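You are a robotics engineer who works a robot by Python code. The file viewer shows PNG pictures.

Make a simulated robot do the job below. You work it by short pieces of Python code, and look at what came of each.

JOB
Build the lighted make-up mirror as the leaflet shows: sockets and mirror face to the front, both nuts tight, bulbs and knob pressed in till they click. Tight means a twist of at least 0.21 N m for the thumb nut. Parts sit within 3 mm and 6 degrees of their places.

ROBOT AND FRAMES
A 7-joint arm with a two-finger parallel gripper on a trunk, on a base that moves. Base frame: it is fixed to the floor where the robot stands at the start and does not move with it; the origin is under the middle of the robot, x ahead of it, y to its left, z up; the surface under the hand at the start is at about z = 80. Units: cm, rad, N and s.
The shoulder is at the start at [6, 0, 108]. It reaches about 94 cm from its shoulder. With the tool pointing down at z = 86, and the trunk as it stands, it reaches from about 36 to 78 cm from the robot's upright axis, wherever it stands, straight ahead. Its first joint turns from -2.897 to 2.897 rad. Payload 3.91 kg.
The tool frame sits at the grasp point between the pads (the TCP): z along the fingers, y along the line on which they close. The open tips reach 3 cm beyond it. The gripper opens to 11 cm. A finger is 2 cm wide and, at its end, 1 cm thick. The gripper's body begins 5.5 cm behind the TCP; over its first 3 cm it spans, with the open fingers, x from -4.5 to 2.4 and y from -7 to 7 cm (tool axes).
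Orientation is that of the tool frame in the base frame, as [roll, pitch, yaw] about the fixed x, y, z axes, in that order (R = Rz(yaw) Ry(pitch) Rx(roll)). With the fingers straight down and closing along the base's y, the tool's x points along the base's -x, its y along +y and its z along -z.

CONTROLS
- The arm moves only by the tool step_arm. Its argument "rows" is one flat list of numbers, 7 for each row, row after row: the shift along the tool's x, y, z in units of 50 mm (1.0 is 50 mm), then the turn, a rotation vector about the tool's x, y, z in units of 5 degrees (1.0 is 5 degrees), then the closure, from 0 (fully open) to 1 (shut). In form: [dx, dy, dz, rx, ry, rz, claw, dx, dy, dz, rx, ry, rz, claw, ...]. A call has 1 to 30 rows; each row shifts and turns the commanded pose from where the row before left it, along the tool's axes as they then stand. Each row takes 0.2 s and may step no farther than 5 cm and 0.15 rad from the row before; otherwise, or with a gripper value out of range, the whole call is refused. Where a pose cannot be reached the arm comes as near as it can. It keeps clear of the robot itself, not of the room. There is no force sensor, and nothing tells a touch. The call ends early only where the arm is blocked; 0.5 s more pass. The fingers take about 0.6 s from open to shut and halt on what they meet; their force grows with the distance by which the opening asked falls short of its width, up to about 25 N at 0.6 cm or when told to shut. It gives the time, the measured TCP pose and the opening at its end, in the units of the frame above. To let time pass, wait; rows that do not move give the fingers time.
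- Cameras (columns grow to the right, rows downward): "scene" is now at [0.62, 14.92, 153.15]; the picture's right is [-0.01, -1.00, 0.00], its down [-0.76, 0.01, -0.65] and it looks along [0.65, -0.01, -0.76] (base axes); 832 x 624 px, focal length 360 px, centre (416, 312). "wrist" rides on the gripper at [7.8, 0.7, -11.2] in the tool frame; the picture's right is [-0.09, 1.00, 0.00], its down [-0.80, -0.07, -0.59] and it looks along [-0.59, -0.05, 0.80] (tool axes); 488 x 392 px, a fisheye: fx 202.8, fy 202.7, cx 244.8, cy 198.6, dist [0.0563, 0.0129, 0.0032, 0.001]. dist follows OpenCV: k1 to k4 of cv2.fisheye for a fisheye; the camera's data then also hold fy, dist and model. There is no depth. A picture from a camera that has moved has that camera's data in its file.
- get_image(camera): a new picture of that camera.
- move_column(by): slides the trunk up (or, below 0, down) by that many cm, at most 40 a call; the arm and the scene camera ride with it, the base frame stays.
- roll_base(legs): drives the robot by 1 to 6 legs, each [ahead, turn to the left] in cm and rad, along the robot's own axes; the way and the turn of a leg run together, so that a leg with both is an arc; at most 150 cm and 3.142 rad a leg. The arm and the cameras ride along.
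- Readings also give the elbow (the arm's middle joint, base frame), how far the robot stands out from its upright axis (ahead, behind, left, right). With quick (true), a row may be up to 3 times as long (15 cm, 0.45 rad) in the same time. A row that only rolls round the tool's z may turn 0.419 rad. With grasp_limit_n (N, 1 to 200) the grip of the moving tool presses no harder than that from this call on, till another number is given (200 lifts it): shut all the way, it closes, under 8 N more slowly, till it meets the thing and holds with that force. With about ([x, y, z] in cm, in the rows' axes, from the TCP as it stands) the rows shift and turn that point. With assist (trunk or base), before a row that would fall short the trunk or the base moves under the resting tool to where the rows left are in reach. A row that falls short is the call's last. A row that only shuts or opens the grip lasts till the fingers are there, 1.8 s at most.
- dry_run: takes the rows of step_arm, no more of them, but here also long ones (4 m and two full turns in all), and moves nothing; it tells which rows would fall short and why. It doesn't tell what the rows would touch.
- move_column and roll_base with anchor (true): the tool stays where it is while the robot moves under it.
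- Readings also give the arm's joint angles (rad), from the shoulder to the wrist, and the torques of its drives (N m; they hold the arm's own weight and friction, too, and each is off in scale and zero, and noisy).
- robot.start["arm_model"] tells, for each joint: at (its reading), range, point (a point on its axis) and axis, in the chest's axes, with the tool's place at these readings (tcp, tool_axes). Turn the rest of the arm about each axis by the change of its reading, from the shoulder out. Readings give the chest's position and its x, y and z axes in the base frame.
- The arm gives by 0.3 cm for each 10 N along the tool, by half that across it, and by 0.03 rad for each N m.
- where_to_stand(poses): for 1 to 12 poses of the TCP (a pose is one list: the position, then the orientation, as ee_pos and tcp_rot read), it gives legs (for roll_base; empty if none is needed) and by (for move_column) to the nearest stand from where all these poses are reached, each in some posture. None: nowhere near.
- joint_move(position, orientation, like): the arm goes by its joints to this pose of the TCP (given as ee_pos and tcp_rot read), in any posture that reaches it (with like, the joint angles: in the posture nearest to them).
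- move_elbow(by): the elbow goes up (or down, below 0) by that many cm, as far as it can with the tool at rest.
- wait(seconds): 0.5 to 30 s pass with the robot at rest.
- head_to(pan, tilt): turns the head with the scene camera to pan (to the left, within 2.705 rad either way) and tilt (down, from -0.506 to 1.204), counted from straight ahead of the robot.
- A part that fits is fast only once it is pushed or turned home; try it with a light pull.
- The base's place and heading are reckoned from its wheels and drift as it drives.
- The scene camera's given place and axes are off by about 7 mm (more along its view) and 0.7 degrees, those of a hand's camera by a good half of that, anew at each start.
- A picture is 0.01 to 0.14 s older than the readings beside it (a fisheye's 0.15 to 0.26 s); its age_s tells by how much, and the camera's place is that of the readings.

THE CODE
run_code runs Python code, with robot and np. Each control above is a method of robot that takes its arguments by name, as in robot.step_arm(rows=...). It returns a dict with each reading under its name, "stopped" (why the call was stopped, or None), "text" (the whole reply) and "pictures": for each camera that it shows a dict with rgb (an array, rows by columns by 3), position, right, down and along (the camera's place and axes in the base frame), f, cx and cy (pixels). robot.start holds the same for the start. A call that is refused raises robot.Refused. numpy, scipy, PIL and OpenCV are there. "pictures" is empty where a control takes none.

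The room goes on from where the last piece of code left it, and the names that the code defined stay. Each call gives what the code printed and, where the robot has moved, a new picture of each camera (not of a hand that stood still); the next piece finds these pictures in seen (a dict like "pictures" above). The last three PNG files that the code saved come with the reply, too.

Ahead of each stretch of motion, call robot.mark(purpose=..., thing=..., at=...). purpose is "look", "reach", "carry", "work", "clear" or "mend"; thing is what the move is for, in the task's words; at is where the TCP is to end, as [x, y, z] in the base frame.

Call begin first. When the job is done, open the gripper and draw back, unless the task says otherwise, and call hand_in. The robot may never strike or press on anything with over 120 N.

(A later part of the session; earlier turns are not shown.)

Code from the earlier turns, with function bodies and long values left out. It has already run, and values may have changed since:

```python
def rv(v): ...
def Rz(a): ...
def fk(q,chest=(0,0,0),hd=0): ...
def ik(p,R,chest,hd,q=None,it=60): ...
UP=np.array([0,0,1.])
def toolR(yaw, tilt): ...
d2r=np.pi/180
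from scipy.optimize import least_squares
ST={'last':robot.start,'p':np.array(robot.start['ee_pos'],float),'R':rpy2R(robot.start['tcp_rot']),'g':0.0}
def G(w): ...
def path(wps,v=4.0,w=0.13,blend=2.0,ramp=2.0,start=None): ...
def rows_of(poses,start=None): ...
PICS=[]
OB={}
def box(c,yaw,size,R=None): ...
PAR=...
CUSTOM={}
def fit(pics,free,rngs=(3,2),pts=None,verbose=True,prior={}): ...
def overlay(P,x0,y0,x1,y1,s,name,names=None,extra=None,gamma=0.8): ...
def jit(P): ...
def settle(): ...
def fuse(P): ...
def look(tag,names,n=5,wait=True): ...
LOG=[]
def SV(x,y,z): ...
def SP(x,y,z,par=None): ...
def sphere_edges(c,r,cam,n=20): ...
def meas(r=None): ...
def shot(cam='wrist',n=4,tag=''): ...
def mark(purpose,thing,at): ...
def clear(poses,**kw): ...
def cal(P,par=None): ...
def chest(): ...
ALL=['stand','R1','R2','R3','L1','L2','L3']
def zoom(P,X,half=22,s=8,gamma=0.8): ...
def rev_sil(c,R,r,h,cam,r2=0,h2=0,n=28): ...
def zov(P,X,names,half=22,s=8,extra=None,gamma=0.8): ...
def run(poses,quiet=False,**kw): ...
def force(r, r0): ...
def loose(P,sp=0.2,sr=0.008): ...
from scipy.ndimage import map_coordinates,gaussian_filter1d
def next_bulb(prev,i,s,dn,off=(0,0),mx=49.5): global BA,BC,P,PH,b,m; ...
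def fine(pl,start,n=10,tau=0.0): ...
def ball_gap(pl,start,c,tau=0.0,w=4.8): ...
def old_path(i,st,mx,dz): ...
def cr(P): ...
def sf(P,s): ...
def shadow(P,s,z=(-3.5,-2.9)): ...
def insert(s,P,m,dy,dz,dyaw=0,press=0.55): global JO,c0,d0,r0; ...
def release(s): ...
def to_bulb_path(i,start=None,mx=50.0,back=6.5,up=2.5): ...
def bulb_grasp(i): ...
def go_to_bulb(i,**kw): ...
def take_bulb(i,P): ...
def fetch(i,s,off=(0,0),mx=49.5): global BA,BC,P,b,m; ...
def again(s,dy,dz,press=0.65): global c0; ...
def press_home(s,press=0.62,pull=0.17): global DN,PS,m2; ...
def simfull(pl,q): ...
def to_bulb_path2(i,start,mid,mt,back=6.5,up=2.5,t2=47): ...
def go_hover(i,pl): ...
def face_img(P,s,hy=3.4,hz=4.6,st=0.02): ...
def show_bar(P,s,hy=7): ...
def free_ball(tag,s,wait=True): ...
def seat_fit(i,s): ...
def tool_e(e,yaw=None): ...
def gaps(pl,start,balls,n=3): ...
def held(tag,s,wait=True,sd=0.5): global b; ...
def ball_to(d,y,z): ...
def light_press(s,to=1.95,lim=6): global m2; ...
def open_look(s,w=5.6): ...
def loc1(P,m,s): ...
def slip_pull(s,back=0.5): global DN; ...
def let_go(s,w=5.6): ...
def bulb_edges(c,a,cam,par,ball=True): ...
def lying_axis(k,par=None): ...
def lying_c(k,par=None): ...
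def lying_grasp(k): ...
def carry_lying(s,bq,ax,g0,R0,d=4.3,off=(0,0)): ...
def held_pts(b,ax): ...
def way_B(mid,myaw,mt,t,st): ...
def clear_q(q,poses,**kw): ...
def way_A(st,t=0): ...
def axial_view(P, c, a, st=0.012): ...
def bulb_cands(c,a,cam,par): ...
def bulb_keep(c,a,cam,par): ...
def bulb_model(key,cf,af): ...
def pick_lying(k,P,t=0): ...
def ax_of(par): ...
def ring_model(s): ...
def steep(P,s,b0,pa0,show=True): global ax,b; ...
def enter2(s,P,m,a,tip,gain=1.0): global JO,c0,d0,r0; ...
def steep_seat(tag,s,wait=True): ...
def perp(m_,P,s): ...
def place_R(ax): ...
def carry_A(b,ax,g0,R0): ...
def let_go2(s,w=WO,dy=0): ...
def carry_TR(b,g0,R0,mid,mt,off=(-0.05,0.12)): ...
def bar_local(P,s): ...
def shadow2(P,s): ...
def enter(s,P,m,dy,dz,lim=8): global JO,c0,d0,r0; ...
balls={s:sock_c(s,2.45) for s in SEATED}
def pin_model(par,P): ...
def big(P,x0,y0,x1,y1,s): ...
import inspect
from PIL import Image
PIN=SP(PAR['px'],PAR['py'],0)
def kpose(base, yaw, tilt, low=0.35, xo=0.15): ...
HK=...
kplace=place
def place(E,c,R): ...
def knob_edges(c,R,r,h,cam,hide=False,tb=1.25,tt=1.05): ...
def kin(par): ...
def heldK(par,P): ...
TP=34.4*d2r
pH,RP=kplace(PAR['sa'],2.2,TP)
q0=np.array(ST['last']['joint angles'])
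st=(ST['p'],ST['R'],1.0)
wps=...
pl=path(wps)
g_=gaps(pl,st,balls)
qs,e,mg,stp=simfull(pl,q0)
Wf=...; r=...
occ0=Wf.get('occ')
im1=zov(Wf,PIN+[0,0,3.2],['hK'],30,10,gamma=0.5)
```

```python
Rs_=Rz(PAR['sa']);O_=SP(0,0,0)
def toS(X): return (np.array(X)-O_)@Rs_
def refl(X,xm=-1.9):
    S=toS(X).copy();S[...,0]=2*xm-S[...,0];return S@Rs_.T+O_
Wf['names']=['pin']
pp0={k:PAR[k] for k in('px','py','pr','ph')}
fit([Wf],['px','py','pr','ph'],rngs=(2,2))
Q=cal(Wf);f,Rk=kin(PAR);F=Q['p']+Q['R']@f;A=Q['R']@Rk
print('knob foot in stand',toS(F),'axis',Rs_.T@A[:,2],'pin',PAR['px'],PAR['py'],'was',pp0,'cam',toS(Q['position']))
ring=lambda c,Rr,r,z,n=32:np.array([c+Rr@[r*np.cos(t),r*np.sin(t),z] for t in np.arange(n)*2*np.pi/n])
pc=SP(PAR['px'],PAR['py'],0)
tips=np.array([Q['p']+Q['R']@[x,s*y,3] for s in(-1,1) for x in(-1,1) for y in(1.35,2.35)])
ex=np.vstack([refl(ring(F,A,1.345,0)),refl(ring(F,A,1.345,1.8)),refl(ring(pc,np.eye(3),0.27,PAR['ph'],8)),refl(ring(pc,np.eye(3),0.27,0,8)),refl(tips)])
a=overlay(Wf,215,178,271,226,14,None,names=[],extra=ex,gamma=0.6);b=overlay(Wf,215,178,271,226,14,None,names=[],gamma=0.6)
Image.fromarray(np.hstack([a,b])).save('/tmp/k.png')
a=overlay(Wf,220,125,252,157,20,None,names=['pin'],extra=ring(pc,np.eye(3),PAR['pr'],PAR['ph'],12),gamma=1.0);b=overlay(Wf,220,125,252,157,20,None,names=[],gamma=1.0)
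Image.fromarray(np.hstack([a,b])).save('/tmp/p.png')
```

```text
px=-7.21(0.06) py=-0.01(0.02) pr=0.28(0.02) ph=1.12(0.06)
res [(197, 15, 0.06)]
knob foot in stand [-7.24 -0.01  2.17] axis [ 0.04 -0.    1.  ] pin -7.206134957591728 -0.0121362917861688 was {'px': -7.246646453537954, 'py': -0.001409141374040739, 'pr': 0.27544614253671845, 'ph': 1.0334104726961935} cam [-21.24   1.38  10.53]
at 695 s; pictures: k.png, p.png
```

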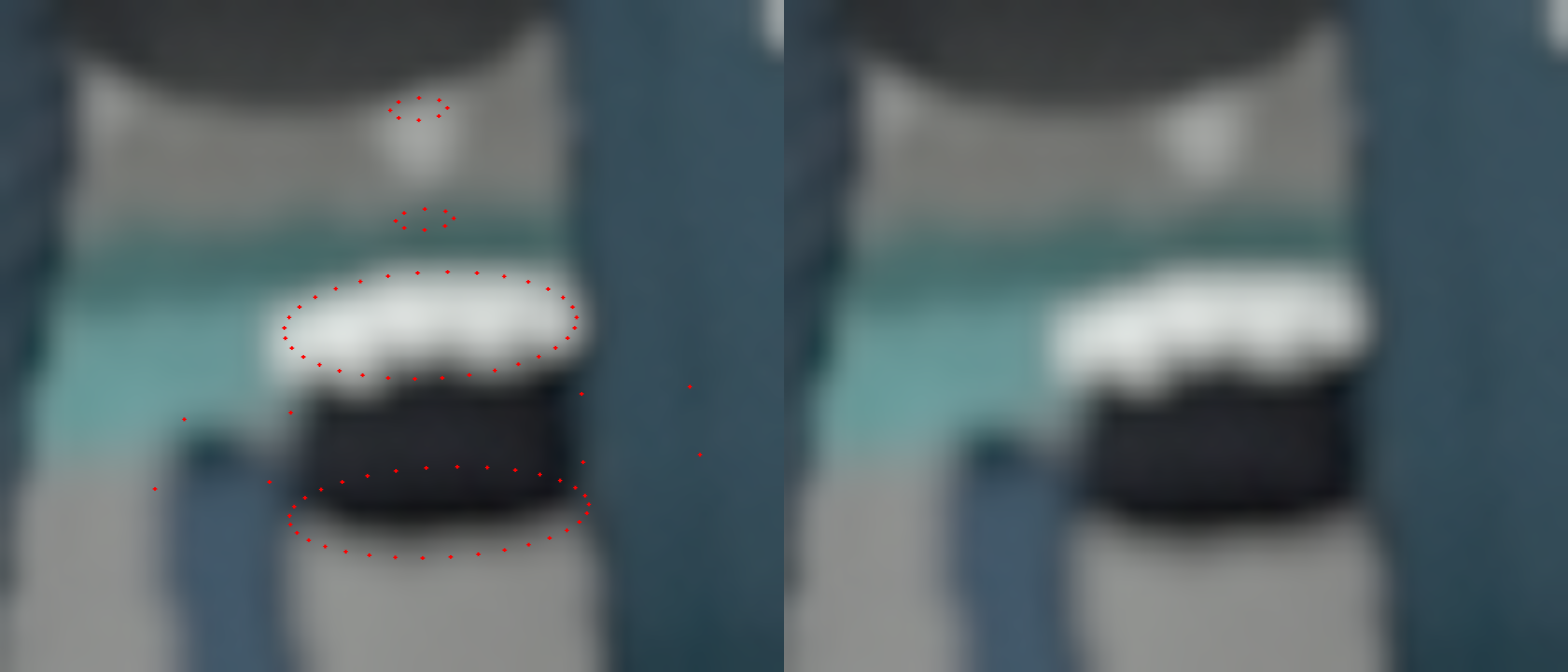

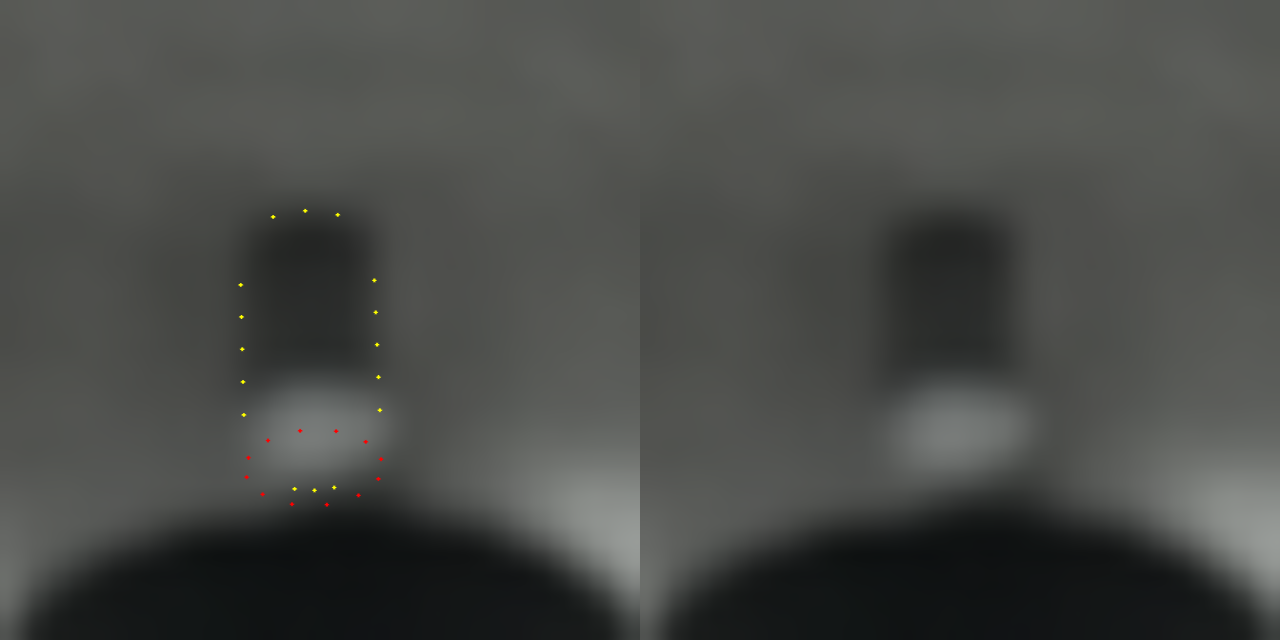

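```python
PAR.update(px=-7.23,py=-0.01,pr=0.28,ph=0.97)
def krel(tag,show=True):
    W=look(tag,['hK']);W['occ']=[]
    f0=PAR['kfz']
    fit([W],['kfx','kfy','kfz','kry','krx'],rngs=(3,2,2),prior={'kfz':(f0+0.02,0.06),'kry':(PAR['kry'],0.03),'krx':(0,0.02)})
    W['names']=ALL;fit([W],jit(W),rngs=(4,3,2),verbose=2,prior=loose(W,0.2,0.006))
    Q=cal(W);f,Rk=kin(PAR);F=Q['p']+Q['R']@f
    print('knob foot in stand',toS(F),'axis',Rs_.T@Q['R']@Rk[:,2],'| raw',toS(W['p']+W['R']@f),'cmd',toS(ST['p']+ST['R']@f))
    if show: Image.fromarray(np.hstack([zov(W,F+[0,0,.3],['hK','pin'],32,10,gamma=0.6),zoom(W,F+[0,0,.3],32,10,0.55)])).save('/tmp/k.png')
    return W,toS(F)
PAR['kfz']=3.73
t_hover=np.array(ST['last']['joint torques'])
p1=ST['p']+[0,0,-0.8]
mark('carry','knob',p1)
r=run(path([(p1,RP,1.0,0.2)],blend=1.0),grasp_limit_n=12)
Wg,Fg=krel('just over pin');print(force(ST['last'],t_hover))
```

```text
t 695.7 stopped None pos [58.7  31.85 88.  ] err [0.12 0.08 0.28] rot err deg [-0.12 -0.02 -0.3 ] open 2.7 
   q [-0.682, 0.88, -0.143, 1.99, 0.942, -0.326, -0.281] tau [0.06, -21.4, -1.83, -3.83, -0.06, -0.53, -0.04] chest [3.04, 9.27, 115.89] elbow [34.25, 28.18, 137.53]
kfx=1.04(0.03) kfy=0.01(0.03) kfz=3.76(0.05) kry=7.50(0.69) krx=0.03(0.97)
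res [(198, 26, 0.15)]
j198x=-0.03(0.03) j198y=0.00(0.10) j198z=-0.07(0.05) j198rx=0.00(0.09) j198ry=0.10(0.16) j198rz=-0.29(0.19)
res [(198, 90, 0.27)]
knob foot in stand [-7.16  0.02  1.32] axis [ 0.05 -0.    1.  ] | raw [-7.12  0.09  1.42] cmd [-7.28 -0.    1.11]
198 cm/px 0.08; [ 0.7   0.82 -1.1 ]
at 696 s; pictures: scene, wrist, k.png
```

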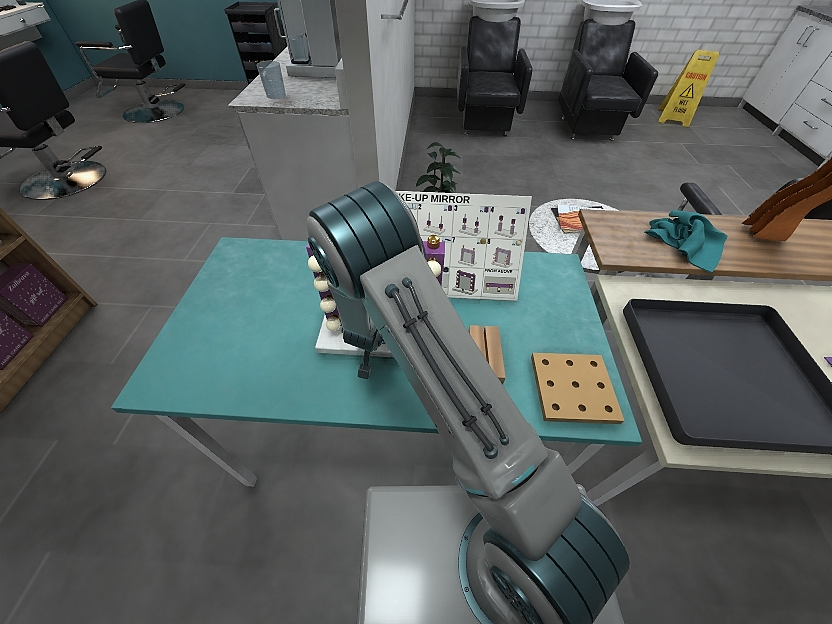

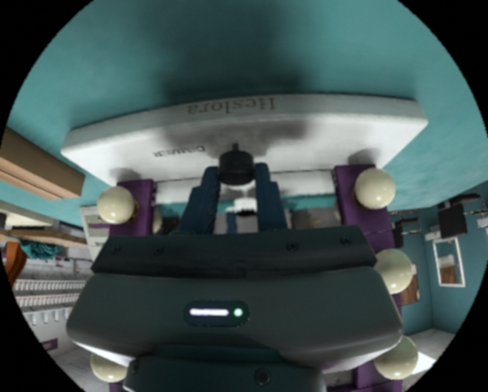

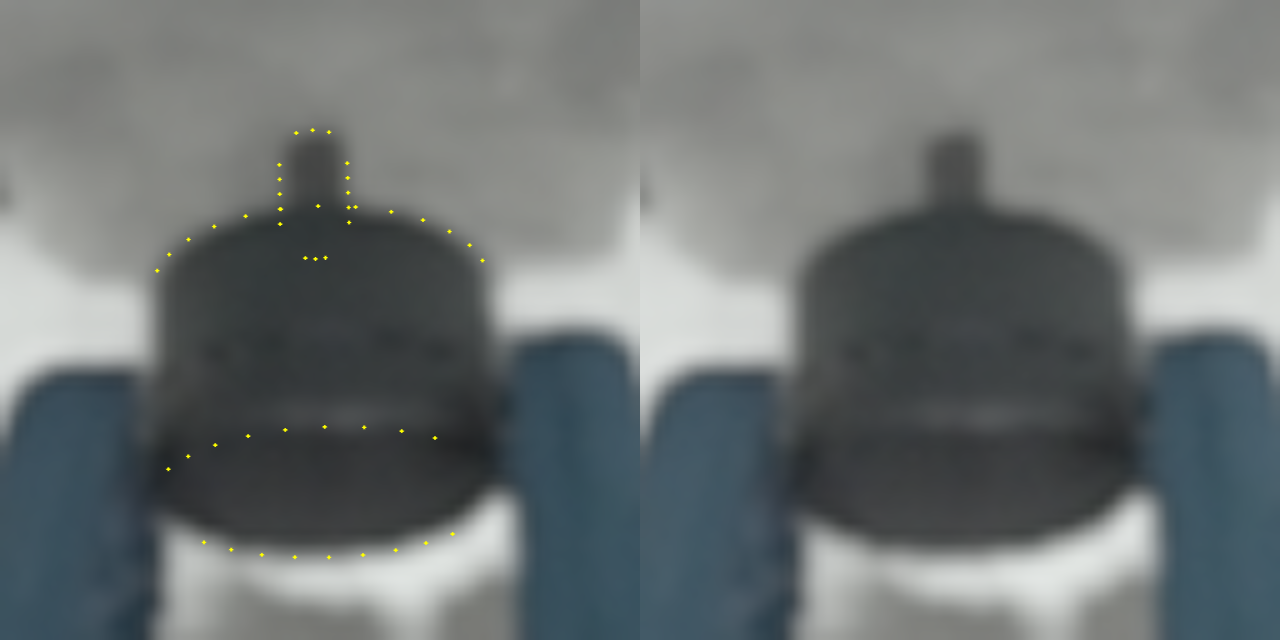

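```python
t0=np.array(ST['last']['joint torques']);pm0=meas()[0]
p2=ST['p']+SV(-0.05,-0.02,-0.85)
mark('work','knob',p2)
r=run(path([(p2,RP,1.0,0.08)],blend=1.0),grasp_limit_n=12)
print('F',force(r,t0),'moved',Rs_.T@(meas()[0]-pm0))
Wh,Fh=krel('on pin');print('F',force(ST['last'],t0))
```

```text
t 697.3 stopped None pos [58.73 31.83 87.27] err [0.2  0.08 0.4 ] rot err deg [-0.14 -0.25 -0.42] open 2.7 
   q [-0.67, 0.897, -0.127, 1.984, 0.923, -0.347, -0.264] tau [-0.26, -19.71, -0.73, -2.9, -0.07, -0.12, 0.06] chest [3.0, 9.34, 115.88] elbow [34.55, 28.07, 136.53]
F [ 1.35 -0.74  2.26] moved [ 0.04 -0.01 -0.77]
kfx=1.03(0.03) kfy=0.01(0.03) kfz=3.78(0.05) kry=7.35(0.69) krx=-0.06(0.96)
res [(199, 26, 0.12)]
j199x=-0.02(0.03) j199y=-0.01(0.10) j199z=-0.12(0.06) j199rx=0.06(0.08) j199ry=-0.11(0.18) j199rz=-0.15(0.20)
res [(199, 85, 0.23)]
knob foot in stand [-7.13  0.    0.57] axis [0.04 0.   1.  ] | raw [-7.12  0.04  0.66] cmd [-7.31 -0.02  0.25]
199 cm/px 0.08; F [ 1.87 -0.84  1.81]
at 698 s; pictures: scene, wrist, k.png
```

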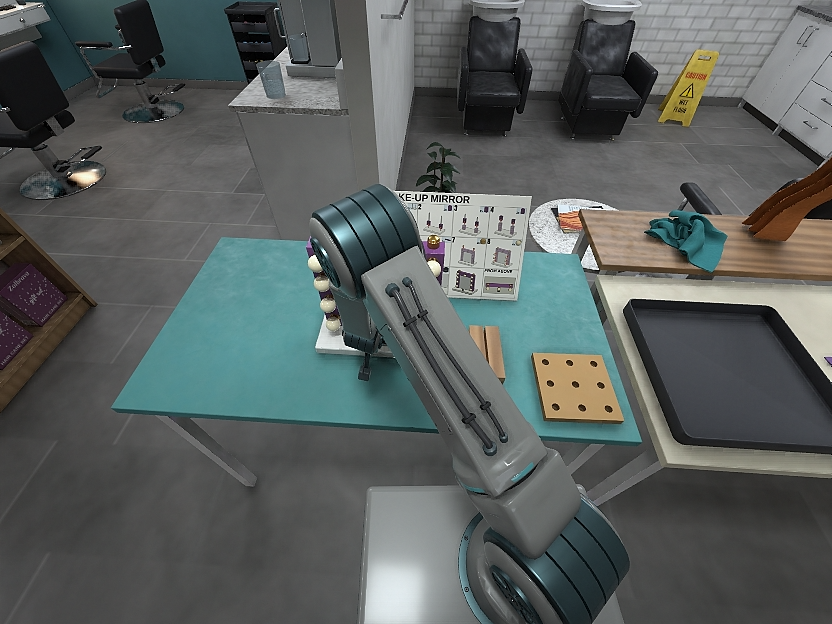

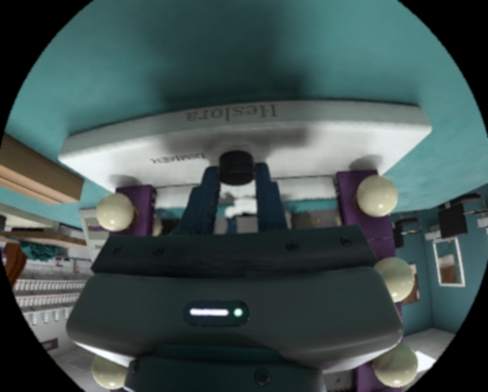

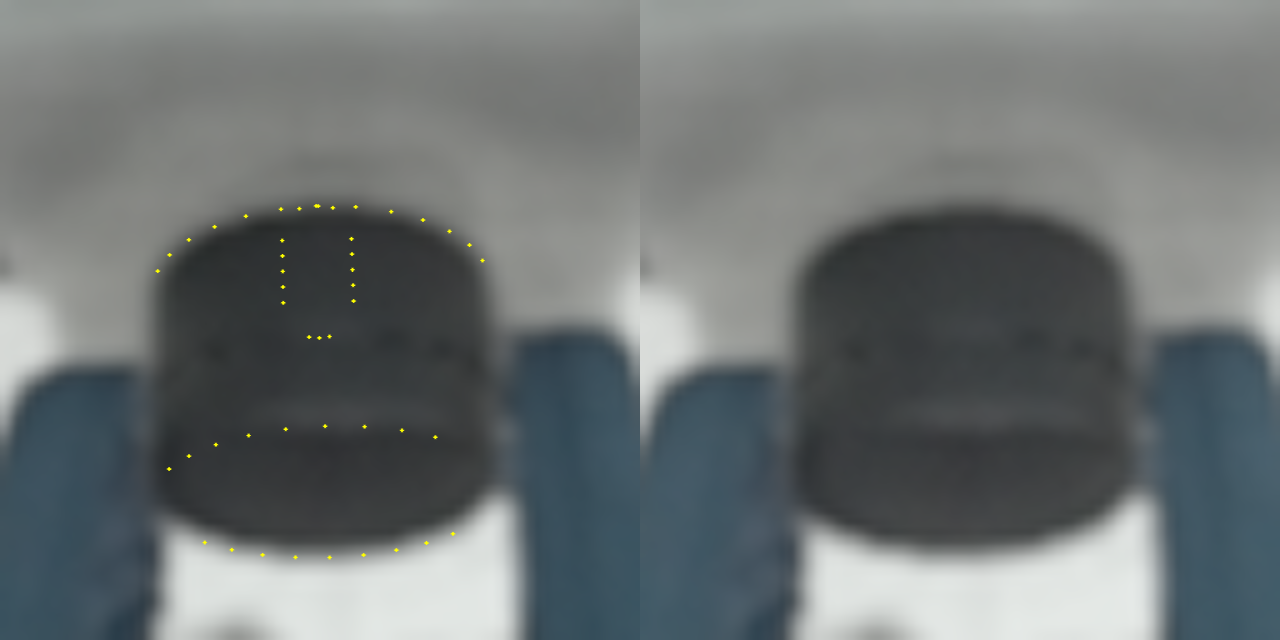

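```python
p2=ST['p'].copy();mark('work','knob',p2+[0,0,-1.0])
f,Rk=kin(PAR)
for i,dz in enumerate((0.35,0.7,1.0)):
    r=run(path([(p2+SV(0.08,-0.02,-dz),RP,1.0,0.08)],blend=0.6),quiet=True,grasp_limit_n=12)
    p,R=meas();F=force(r,t0);print(dz,'F',F,'foot raw',toS(p+R@f),'open',r['opening'],'t',r['clock'])
    if F[2]>13: break
Wi,Fi=krel('knob pressed');print('F',force(ST['last'],t0))
```

```text
0.35 F [1.43 0.87 0.49] foot raw [-7.15 -0.01  0.32] open 2.7 t 698.5
0.7 F [-0.73  1.04  3.61] foot raw [-7.03  0.01  0.16] open 2.7 t 699.0
1.0 F [ 0.58  1.01 10.06] foot raw [-6.93 -0.05  0.09] open 2.7 t 699.5
kfx=1.01(0.03) kfy=0.03(0.03) kfz=3.78(0.06) kry=6.03(0.98) krx=0.39(1.05)
res [(200, 25, 0.15)]
j200x=-0.14(0.04) j200y=0.01(0.10) j200z=-0.13(0.06) j200rx=-0.02(0.09) j200ry=0.07(0.19) j200rz=-0.19(0.20)
res [(200, 78, 0.23)]
knob foot in stand [-7.07 -0.   -0.09] axis [ 0.02 -0.01  1.  ] | raw [-6.91  0.05  0.06] cmd [-7.21 -0.02 -0.74]
200 cm/px 0.08; F [2.17 1.62 8.23]
at 700 s; pictures: scene, wrist, k.png
```

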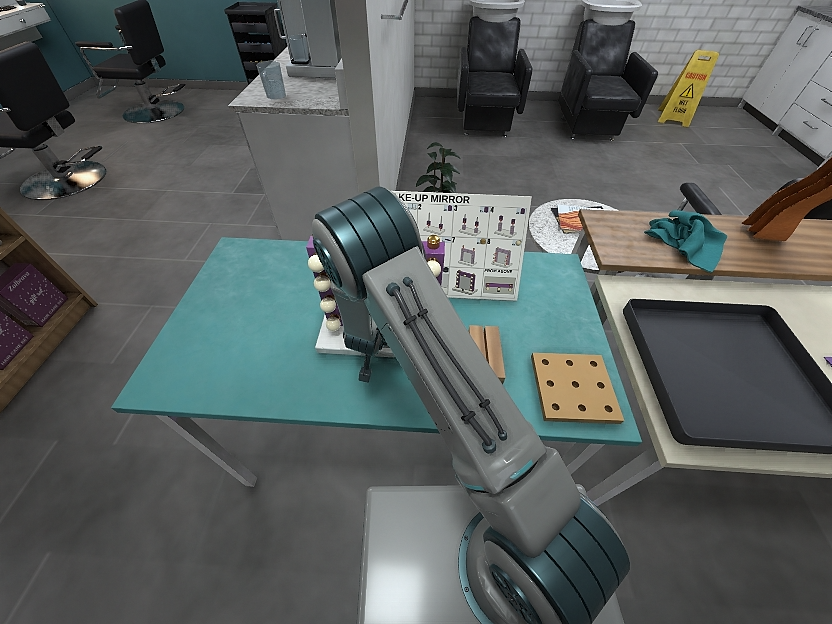

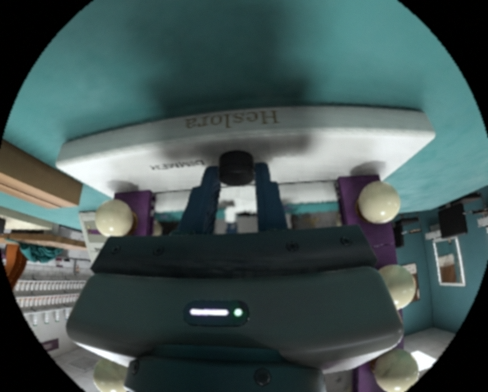

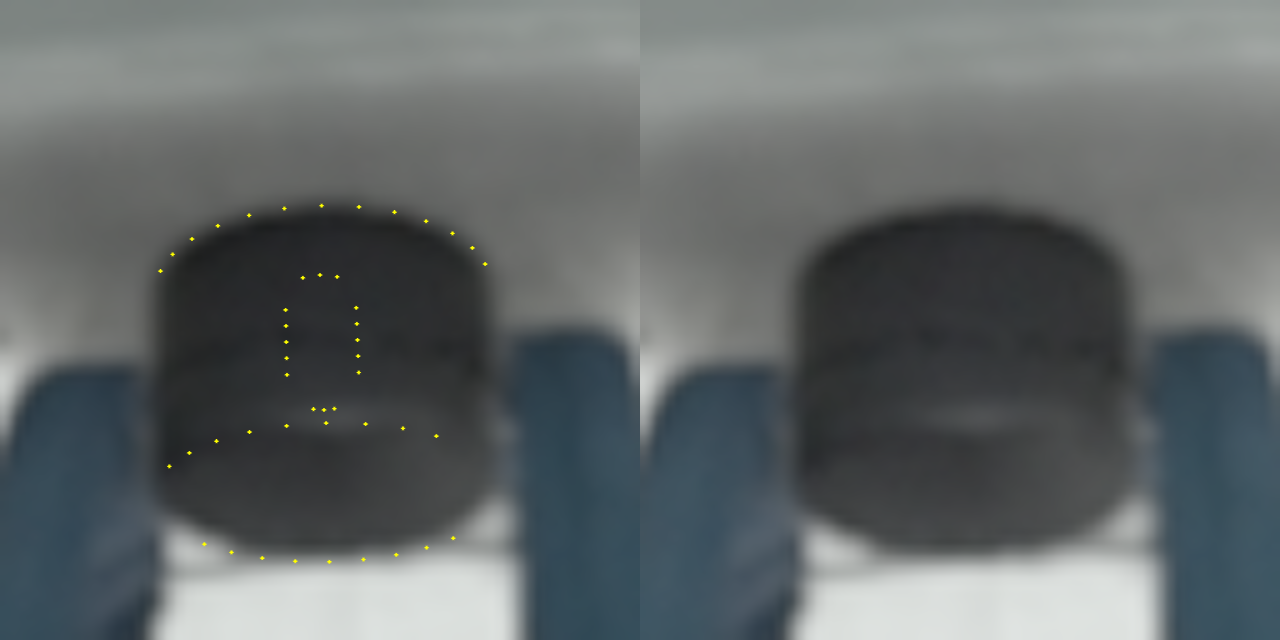

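```python
p3=ST['p'].copy();mark('work','knob',p3+[0,0,-0.3])
r=run(path([(p3+[0,0,-0.3],RP,1.0,0.08)],blend=0.6),quiet=True,grasp_limit_n=12)
p,R=meas();print('press F',force(r,t0),'foot raw',toS(p+R@f))
r=run(path([(p3+[0,0,0.45],RP,1.0,0.12)],blend=0.8),quiet=True,grasp_limit_n=12)
p,R=meas();print('eased F',force(r,t0),'foot raw',toS(p+R@f))
Wj,Fj=krel('knob neutral');print('F',force(ST['last'],t0))
```

```text
press F [-1.69  0.76 15.94] foot raw [-6.93 -0.06  0.08]
eased F [ 1.05  2.05 -1.78] foot raw [-6.93 -0.05  0.09]
kfx=1.01(0.03) kfy=0.02(0.03) kfz=3.79(0.06) kry=6.32(1.00) krx=0.20(1.04)
res [(201, 26, 0.23)]
j201x=-0.13(0.04) j201y=-0.02(0.10) j201z=-0.14(0.06) j201rx=0.03(0.09) j201ry=0.04(0.20) j201rz=-0.13(0.21)
res [(201, 77, 0.33)]
knob foot in stand [-7.07 -0.01 -0.1 ] axis [ 0.03 -0.01  1.  ] | raw [-6.93  0.04  0.05] cmd [-7.21 -0.03 -0.3 ]
201 cm/px 0.08; F [-0.79  1.79 -2.59]
at 702 s; pictures: scene, wrist, k.png
```

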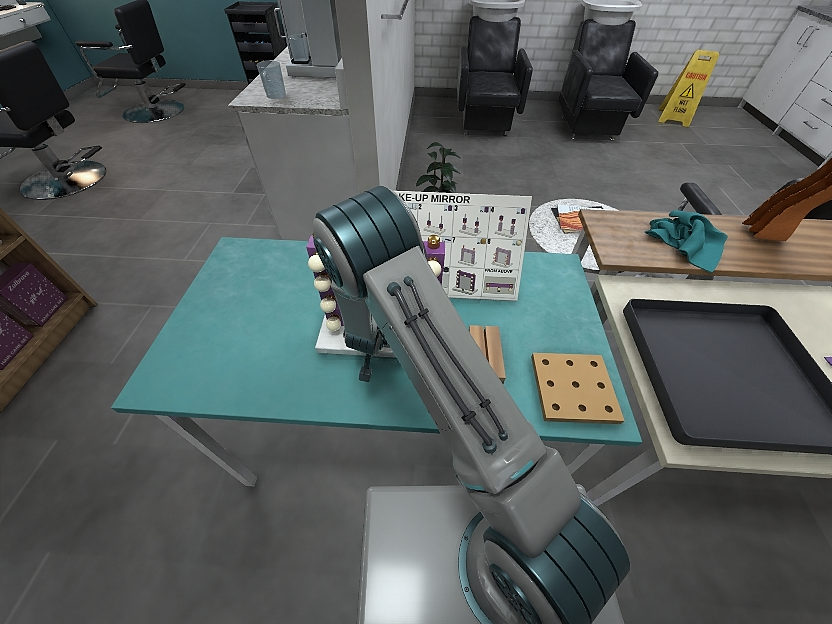

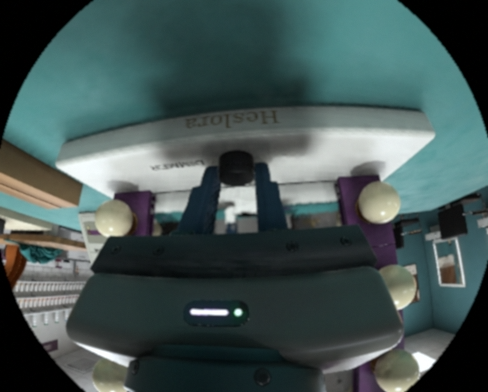

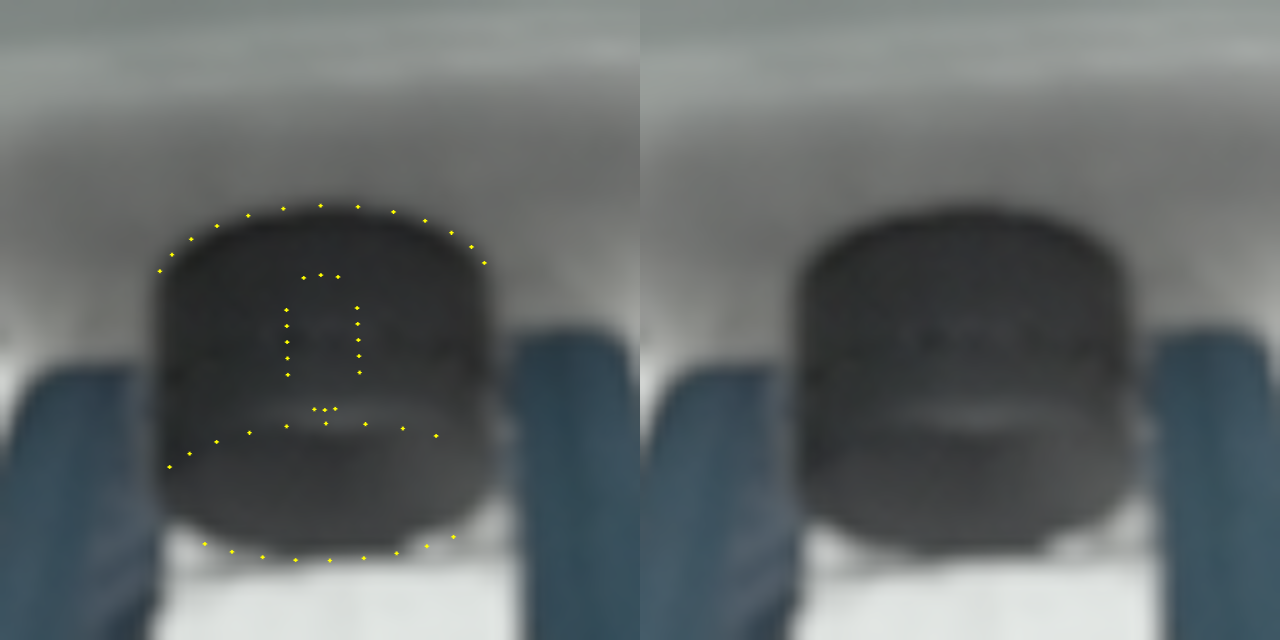

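```python
L=[r for r in LOG if 'joint angles' in r]
Qs=np.array([r['joint angles'] for r in L]);Ts=np.array([r['joint torques'] for r in L]);print(Qs.shape)
dQ=np.vstack([np.zeros(7),np.diff(Qs,axis=0)])
FK=[fk(q,(0,0,0),0) for q in Qs];fr=[]
for i in range(1,7):
    X=[]
    for pp,RR,pts,axs in FK:
        vs=[pp-pts[i],RR[:,0]*10,RR[:,1]*10,RR[:,2]*10]
        for k in range(i,6): vs+=[pts[k+1]-pts[i],axs[k]*10,axs[k+1]*10,np.cross(axs[k],axs[k+1])*10]
        X.append([axs[i]@np.cross(v,UP)/100 for v in vs]+[1])
    X=np.array(X);m=np.abs(dQ[:,i])>0.015
    A=np.c_[X,np.sign(dQ[:,i])][m];b=Ts[m,i]
    o=least_squares(lambda x:np.r_[A@x-b,0.01*x[:-1]],np.linalg.lstsq(A,b,rcond=1e-4)[0],loss='cauchy',f_scale=0.4 if i<4 else 0.1)
    fr.append(o.x[-1]);print('joint',i+1,m.sum(),'friction',round(o.x[-1],3),'mad',round(np.median(np.abs(A@o.x-b)),3))
m=np.abs(dQ[:,0])>0.015;f1=(np.median(Ts[m&(dQ[:,0]>0),0])-np.median(Ts[m&(dQ[:,0]<0),0]))/2;print('joint 1',f1);fr=np.r_[f1,fr]
ch,hd=chest();q=np.array(ST['last']['joint angles']);p,R=meas();q2,_=ik(fk(q,ch,hd)[0]+[0,0,1],fk(q,ch,hd)[1],ch,hd,q);dq=q2-q
print('dq per cm up',dq.round(4),'friction force one way N',np.abs(dq*fr).sum()*100)
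```

```text
(348, 7)
joint 2 136 friction -0.093 mad 0.254
joint 3 140 friction -0.024 mad 0.194
joint 4 149 friction -0.013 mad 0.188
joint 5 139 friction 0.002 mad 0.056
joint 6 166 friction -0.002 mad 0.054
joint 7 150 friction 0.004 mad 0.041
joint 1 0.05500000000000001
dq per cm up [-0.01 -0.02 -0.02  0.01  0.02  0.02 -0.02] friction force one way N 0.36447119905070446
at 702 s; pictures: none, as the robot has not moved
```

```python
def feats(q,i):
    pp,RR,pts,axs=fk(q,(0,0,0),0);vs=[pp-pts[i],RR[:,0]*10,RR[:,1]*10,RR[:,2]*10]
    for k in range(i,6): vs+=[pts[k+1]-pts[i],axs[k]*10,axs[k+1]*10,np.cross(axs[k],axs[k+1])*10]
    return np.array([axs[i]@np.cross(v,UP)/100 for v in vs]+[1])
TH={}
for i in range(1,7):
    A=np.array([feats(q,i) for q in Qs[:-6]]);b=Ts[:-6,i]
    TH[i]=least_squares(lambda x:np.r_[A@x-b,0.01*x],np.linalg.lstsq(A,b,rcond=1e-4)[0],loss='cauchy',f_scale=0.3 if i<4 else 0.08).x
def grav(q): return np.r_[np.median(Ts[:,0]),[feats(np.array(q),i)@TH[i] for i in range(1,7)]]
for r in LOG[-13:]: print(r['clock'],force(r,grav(r['joint angles'])).round(1),toS(meas(r)[0]+meas(r)[1]@f).round(2))
rs=[robot.get_image(camera='wrist') for _ in range(8)]
print([k for k in rs[0]])
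if 'joint torques' in rs[0]:
    Fs=np.array([force(r,grav(r['joint angles'])) for r in rs]);print(Fs.round(1),Fs.mean(0))
```

```text
681.6 [ 0.1 -0.3 -0. ] [ 23.45 -54.69   4.14]
683.7 [ 0.1 -0.3 -0.2] [ 27.49 -56.3   -2.97]
685.6 [ 0.5 -0.3 -0.3] [ 27.59 -56.08  -3.34]
688.4 [-0.5  0.2  0.8] [ 10.32 -44.65   5.03]
689.8 [-0.6 -0.2  0.6] [  1.33 -45.52   5.08]
694.4 [ 0.7  0.3 -0.8] [-7.01 -0.02  2.21]
695.7 [ 0.8 -0.1 -0.9] [-7.14  0.07  1.38]
697.3 [ 1.3 -0.5  2.2] [-7.1   0.05  0.65]
698.5 [1.3 1.  0.5] [-7.15 -0.01  0.32]
699.0 [-1.1  1.2  3.9] [-7.03  0.01  0.16]
699.5 [ 0.2  1.1 10.4] [-6.93 -0.05  0.09]
700.5 [-2.1  0.9 16.3] [-6.93 -0.06  0.08]
701.3 [ 0.7  2.2 -1.5] [-6.93 -0.05  0.09]
['stopped', 'text', 'taken', 'pictures']
at 702 s; pictures: none, as the robot has not moved
```

```python
p4=ST['p'].copy();mark('work','knob',p4+[0,0,0.12])
r=run([(p4+[0,0,0.06],RP,1.0),(p4+[0,0,0.12],RP,1.0)],quiet=True,grasp_limit_n=12)
p,R=meas();print('pull F',force(r,grav(r['joint angles'])),'foot raw',toS(p+R@f))
Wk,Fk=krel('knob pulled');r=ST['last'];print('F',force(r,grav(r['joint angles'])))
def shift(A,B,x0,y0,x1,y1):
    a=A['rgb'].astype(np.float32).mean(2);b=B['rgb'].astype(np.float32).mean(2);Y,X=np.mgrid[y0:y1,x0:x1]
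    o=least_squares(lambda s:(s[2]*map_coordinates(b,[Y+s[1],X+s[0]],order=3)+s[3]-a[y0:y1,x0:x1]).ravel(),[0.1,0.1,1,0]);return o.x[:2].round(2)
for nm,bx in dict(logo=(180,100,290,128),dimmer=(145,155,205,175),knob=(222,145,252,165),finger=(255,158,275,180)).items(): print(nm,shift(Wj,Wk,*bx),'| press->neutral',shift(Wi,Wj,*bx))
```

```text
pull F [ 0.58  2.43 -4.36] foot raw [-6.94 -0.05  0.08]
kfx=1.01(0.04) kfy=0.02(0.03) kfz=3.80(0.06) kry=6.31(1.13) krx=0.16(1.04)
res [(202, 25, 0.17)]
j202x=-0.13(0.04) j202y=-0.03(0.10) j202z=-0.17(0.06) j202rx=0.03(0.09) j202ry=0.05(0.19) j202rz=-0.09(0.20)
res [(202, 81, 0.29)]
knob foot in stand [-7.07 -0.03 -0.11] axis [ 0.03 -0.01  1.  ] | raw [-6.93  0.03  0.07] cmd [-7.2  -0.03 -0.19]
202 cm/px 0.08; F [ 0.65  2.22 -5.18]
logo [0.05 0.06] | press->neutral [0.1 0.1]
dimmer [0.1 0.1] | press->neutral [0.09 0.09]
knob [0.09 0.09] | press->neutral [0.13 0.04]
finger [0.04 0.06] | press->neutral [0.09 0.1 ]
at 703 s; pictures: scene, wrist, k.png
```

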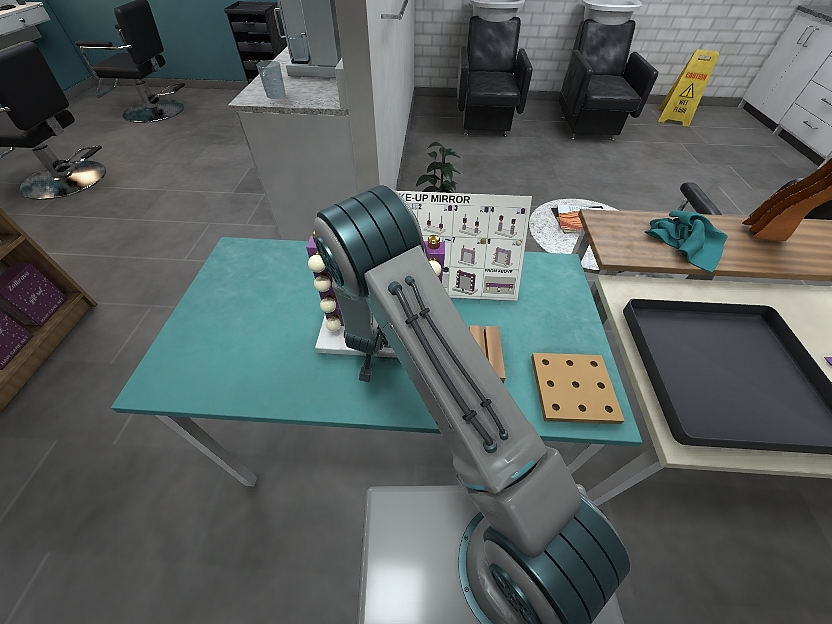

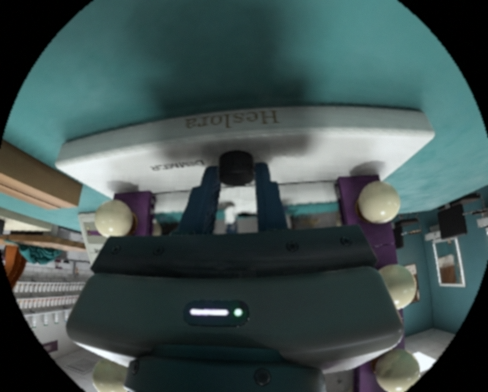

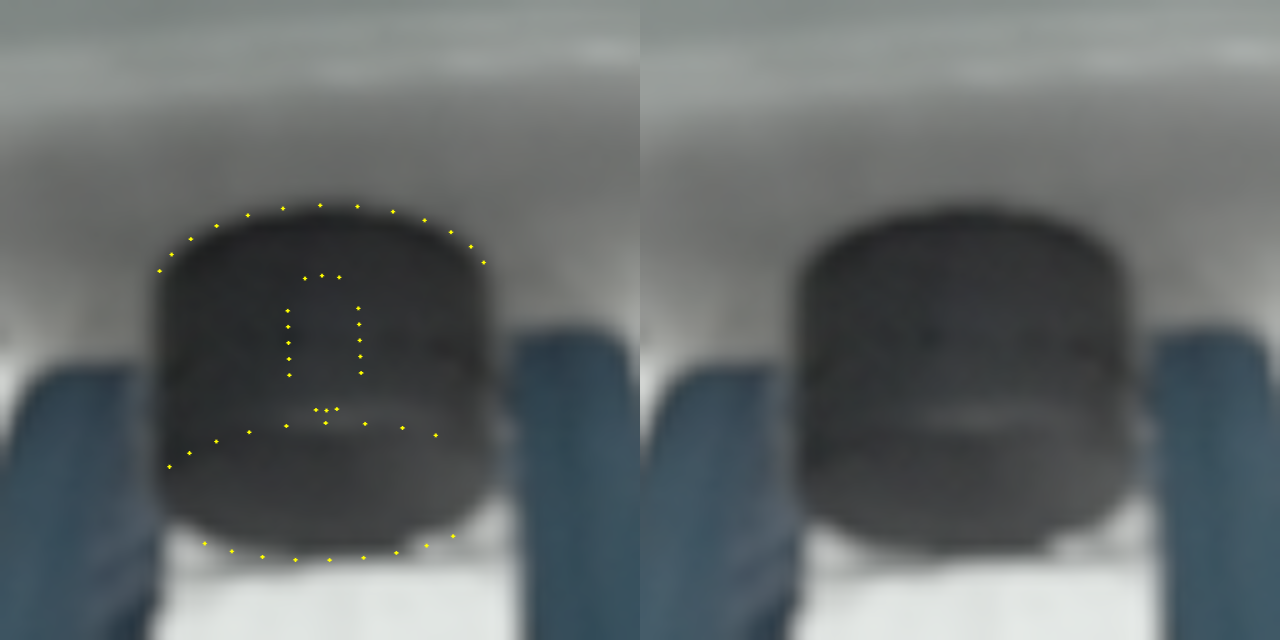

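```python
def shift(A,B,x0,y0,x1,y1):
    a=A['rgb'].astype(float).mean(2);b=B['rgb'].astype(float).mean(2);Y,X=np.mgrid[y0:y1,x0:x1]
    o=least_squares(lambda s:(s[2]*map_coordinates(b,[Y+s[1],X+s[0]],order=3)+s[3]-a[y0:y1,x0:x1]).ravel(),[0.1,0.1,1,0],diff_step=1e-3);return o.x[:2].round(2)
for nm,bx in dict(logo=(180,100,290,128),dimmer=(145,155,205,175),knob=(222,145,252,165),finger=(255,158,275,180)).items(): print(nm,'neutral->pull',shift(Wj,Wk,*bx),'| press->neutral',shift(Wi,Wj,*bx),'| half->press',shift(Wh,Wi,*bx))
OB['knob']=box(SP(-7.22,0,0.9),PAR['sa'],(2.7,2.7,1.8))
pN=ST['p']+[0,0,-0.3];gO=G(5.0)
pE=np.array([50.,2,101]);RE=toolR(-12*d2r,22*d2r)
wps=[(pN-RP[:,2]*3.5+[0,0,0.3],RP,gO,0.6),(pN+SV(-7.5,-1,6),toolR(PAR['sa'],28*d2r),gO),(np.array([50,16,98]),toolR(PAR['sa'],22*d2r),G(7)),(pE,RE,G(9))]
st=(pN,RP,gO);plE=path(wps,start=st);ch,hd=chest();q0=np.array(ST['last']['joint angles'])
g_=gaps(plE,st,balls);print(len(plE),{k:v for k,v in g_.items() if min(v)<6.5});print(simfull(plE,q0)[1:])
clear(fine(plE,st,2,tau=0.27),top=8)
```

```text
logo neutral->pull [-0.02  0.01] | press->neutral [0.02 0.06] | half->press [0.16 6.14]
dimmer neutral->pull [0.03 0.1 ] | press->neutral [0.03 0.05] | half->press [-1.62  6.59]
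knob neutral->pull [-0.08  0.  ] | press->neutral [0.2  0.01] | half->press [ 0.21 -0.17]
finger neutral->pull [-0.01 -0.06] | press->neutral [-0.    0.06] | half->press [0.51 1.83]
13 {'L2': (4.47, 8.39), 'R2': (4.38, 6.74)}
(np.float64(9.067555888114002e-05), array([2.12, 1.15, 2.39, 0.16, 1.85, 1.64, 2.49]), np.float64(0.1259181143517857))
26 rows; nearest: 0.3 fing-base@0 | 1.1 fing-knob@3 | 3.2 fing-table@0 | 3.7 body-b_R2@1 | 3.8 body-b_L2@0 | 4.1 fing-mirror@0 | 5.6 body-b_L3@3 | 5.6 body-b_R3@3 ; arm (6.9, 'wrist', 'b_TM', 0)
   ik end [ 0.05  0.35 -0.11  2.39  0.58  0.03 -0.52  0.  ] worst err 0.0 margin [2.13 1.14 2.39 0.16 1.87 1.64 2.48] elbow [ 25.59   7.8  150.56]
at 703 s; pictures: none, as the robot has not moved
```

```python
pPull=ST['p'].copy()
mark('clear','knob',pPull)
r=run([(pN,RP,1.0),(pN,RP,1.0),(pN,RP,G(3.6)),(pN,RP,gO),(pN+[0,0,0.15],RP,gO),(pPull,RP,gO)],grasp_limit_n=12)
p,R=meas();print('F',force(r,grav(r['joint angles'])),'foot raw',toS(p+R@f))
Wl=look('knob released',ALL);Wl['occ']=[];r=ST['last'];print('F',force(r,grav(r['joint angles'])))
for nm,bx in dict(logo=(180,100,290,128),dimmer=(145,155,200,172),knob=(222,143,252,162)).items(): print(nm,'pull->free at same command',shift(Wk,Wl,*bx))
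fit([Wl],jit(Wl),rngs=(4,3,2),verbose=2,prior=loose(Wl,0.2,0.006))
PAR.update(Dx=-7.2,Dy=0.,Dz=0.,Dry=0.,Drx=0.)
CUSTOM['D']=lambda par,P:knob_edges(SP(par['Dx'],par['Dy'],par['Dz']),Rs_@rv(np.array([par['Drx'],par['Dry'],0])),par['Kr'],par['Kh'],np.array(P['position']))
Wl['names']=['D'];fit([Wl],['Dx','Dy','Dz','Dry','Drx'],rngs=(3,2,2))
Image.fromarray(np.hstack([zov(Wl,SP(-7.2,0,.9),['D'],32,10,gamma=0.6),zoom(Wl,SP(-7.2,0,.9),32,10,0.55)])).save('/tmp/k.png')
```

```text
t 704.7 stopped None pos [58.8  31.7  86.75] err [ 0.18 -0.04  0.31] rot err deg [ 0.36 -0.01 -0.15] open 4.99 
   q [-0.649, 0.906, -0.112, 1.983, 0.895, -0.354, -0.246] tau [-0.58, -21.57, -2.12, -3.78, 0.06, -0.51, -0.11] chest [2.97, 9.26, 115.98] elbow [35.22, 27.62, 136.19]
F [ 0.81  0.09 -1.  ] foot raw [-7.04 -0.04  0.12]
F [ 0.04 -0.15  0.13]
logo pull->free at same command [ 1.26 -2.05]
dimmer pull->free at same command [-8.93 -0.53]
knob pull->free at same command [ 1.2  -2.45]
j203x=-0.06(0.04) j203y=-0.02(0.10) j203z=-0.03(0.06) j203rx=0.04(0.09) j203ry=0.15(0.18) j203rz=-0.21(0.20)
res [(203, 79, 0.23)]
Dx=-7.29(0.11) Dy=0.01(0.03) Dz=0.07(0.07) Dry=-0.18(1.01) Drx=-0.02(1.84)
res [(203, 34, 0.1)]
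203 cm/px 0.079;
at 705 s; pictures: scene, wrist, k.png
```

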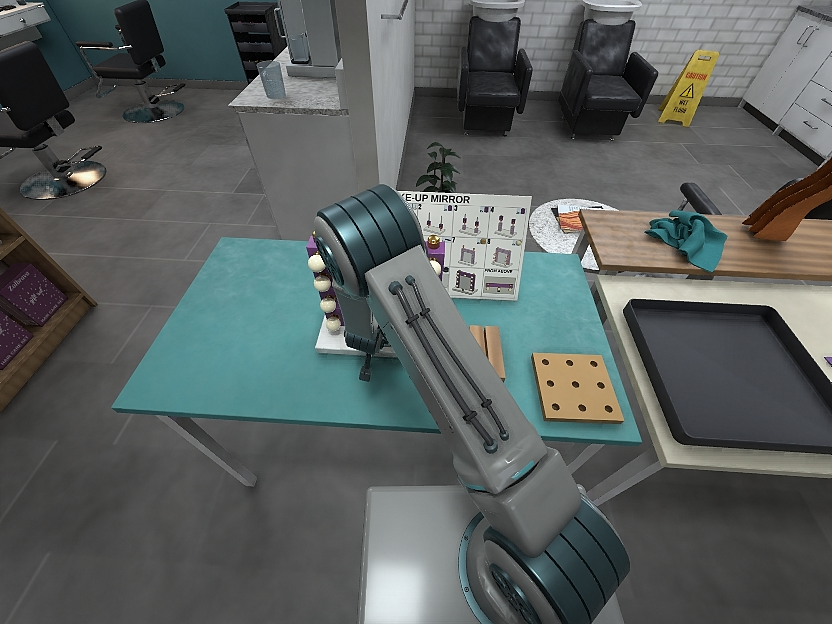

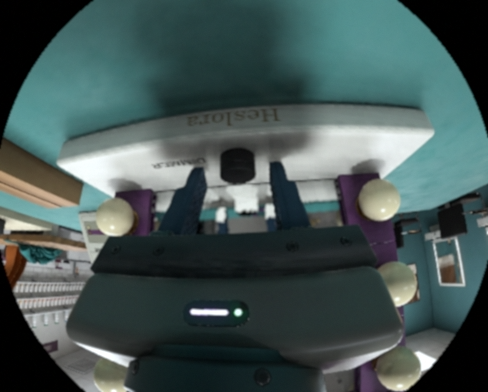

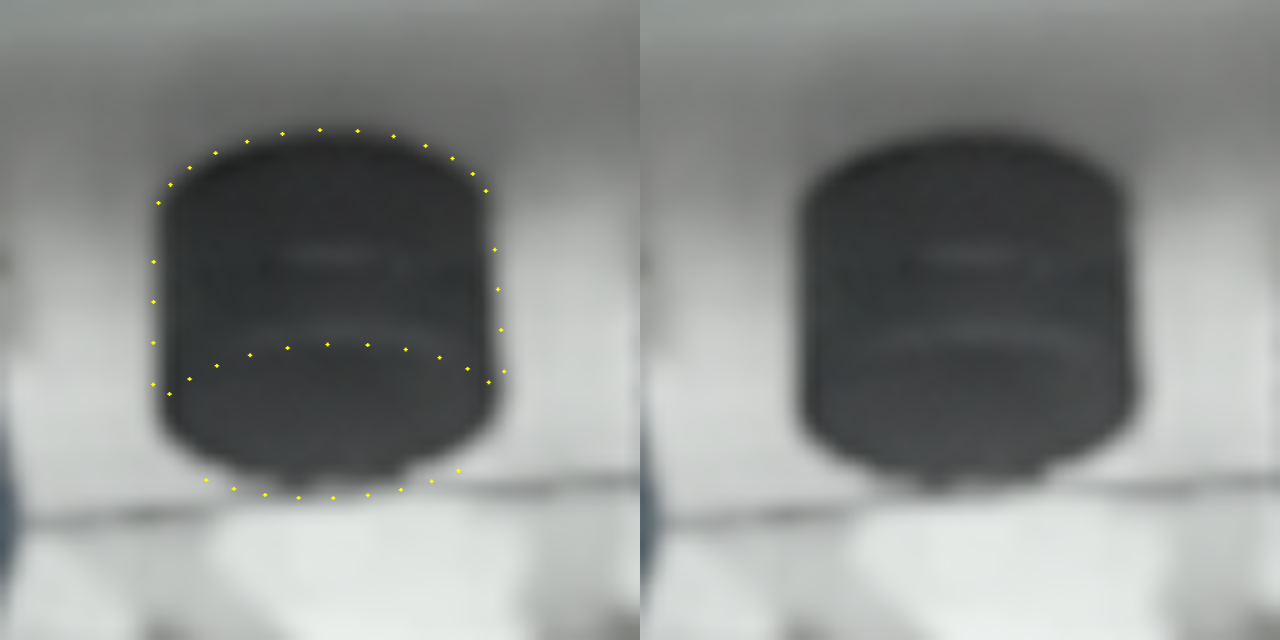

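```python
wps[0]=(pN-RP[:,2]*3.5+[0,0,0.5],RP,gO,0.6)
plE=path(wps);st=(ST['p'],ST['R'],ST['g']);ch,hd=chest();q0=np.array(ST['last']['joint angles'])
g_=gaps(plE,st,balls);print({k:v for k,v in g_.items() if min(v)<6.5});qs,e,mg,stp=simfull(plE,q0);print(e,mg,stp)
assert min(min(v) for v in g_.values())>4 and mg.min()>0.1
mark('clear','knob',pE)
r=run(plE,grasp_limit_n=25)
settle()
Sz=fuse(shot('scene',6,'final'));Sz['names']=ALL;jit(Sz)
fit([Sz],jit(Sz),rngs=(3,2),verbose=2)
ex=np.vstack([sphere_edges(c,1.88,np.array(cal(Sz)['position']),n=20)[0] for c in balls.values()]+[rev_sil(SP(-7.23,0,0),np.eye(3),1.35,1.8,np.array(cal(Sz)['position']),n=14)[0]])
a=overlay(Sz,296,220,456,368,6,None,names=[],extra=ex);b=overlay(Sz,296,220,456,368,6,None,names=[])
Image.fromarray(np.hstack([a,b])).save('/tmp/o.png')
```

```text
{'L2': (4.44, 8.29), 'R2': (4.35, 6.74)}
8.357760254145948e-05 [2.11 1.15 2.38 0.16 1.85 1.65 2.49] 0.12527524848357469
t 708.6 stopped None pos [ 50.03   1.9  101.34] err [ 0.03 -0.1   0.34] rot err deg [ 0.26  0.06 -0.12] open 8.97 
   q [0.049, 0.335, -0.124, 2.388, 0.56, 0.047, -0.504] tau [-0.62, -13.43, -0.76, -5.18, 0.04, -0.27, -0.03] chest [3.09, 9.32, 115.87] elbow [24.83, 7.4, 150.56]
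j204x=0.00(0.03) j204y=0.00(0.03) j204z=-0.00(0.03) j204rx=-0.02(0.04) j204ry=-0.01(0.02) j204rz=-0.01(0.04)
res [(204, 363, 0.25)]
at 709 s; pictures: scene, wrist, o.png
```

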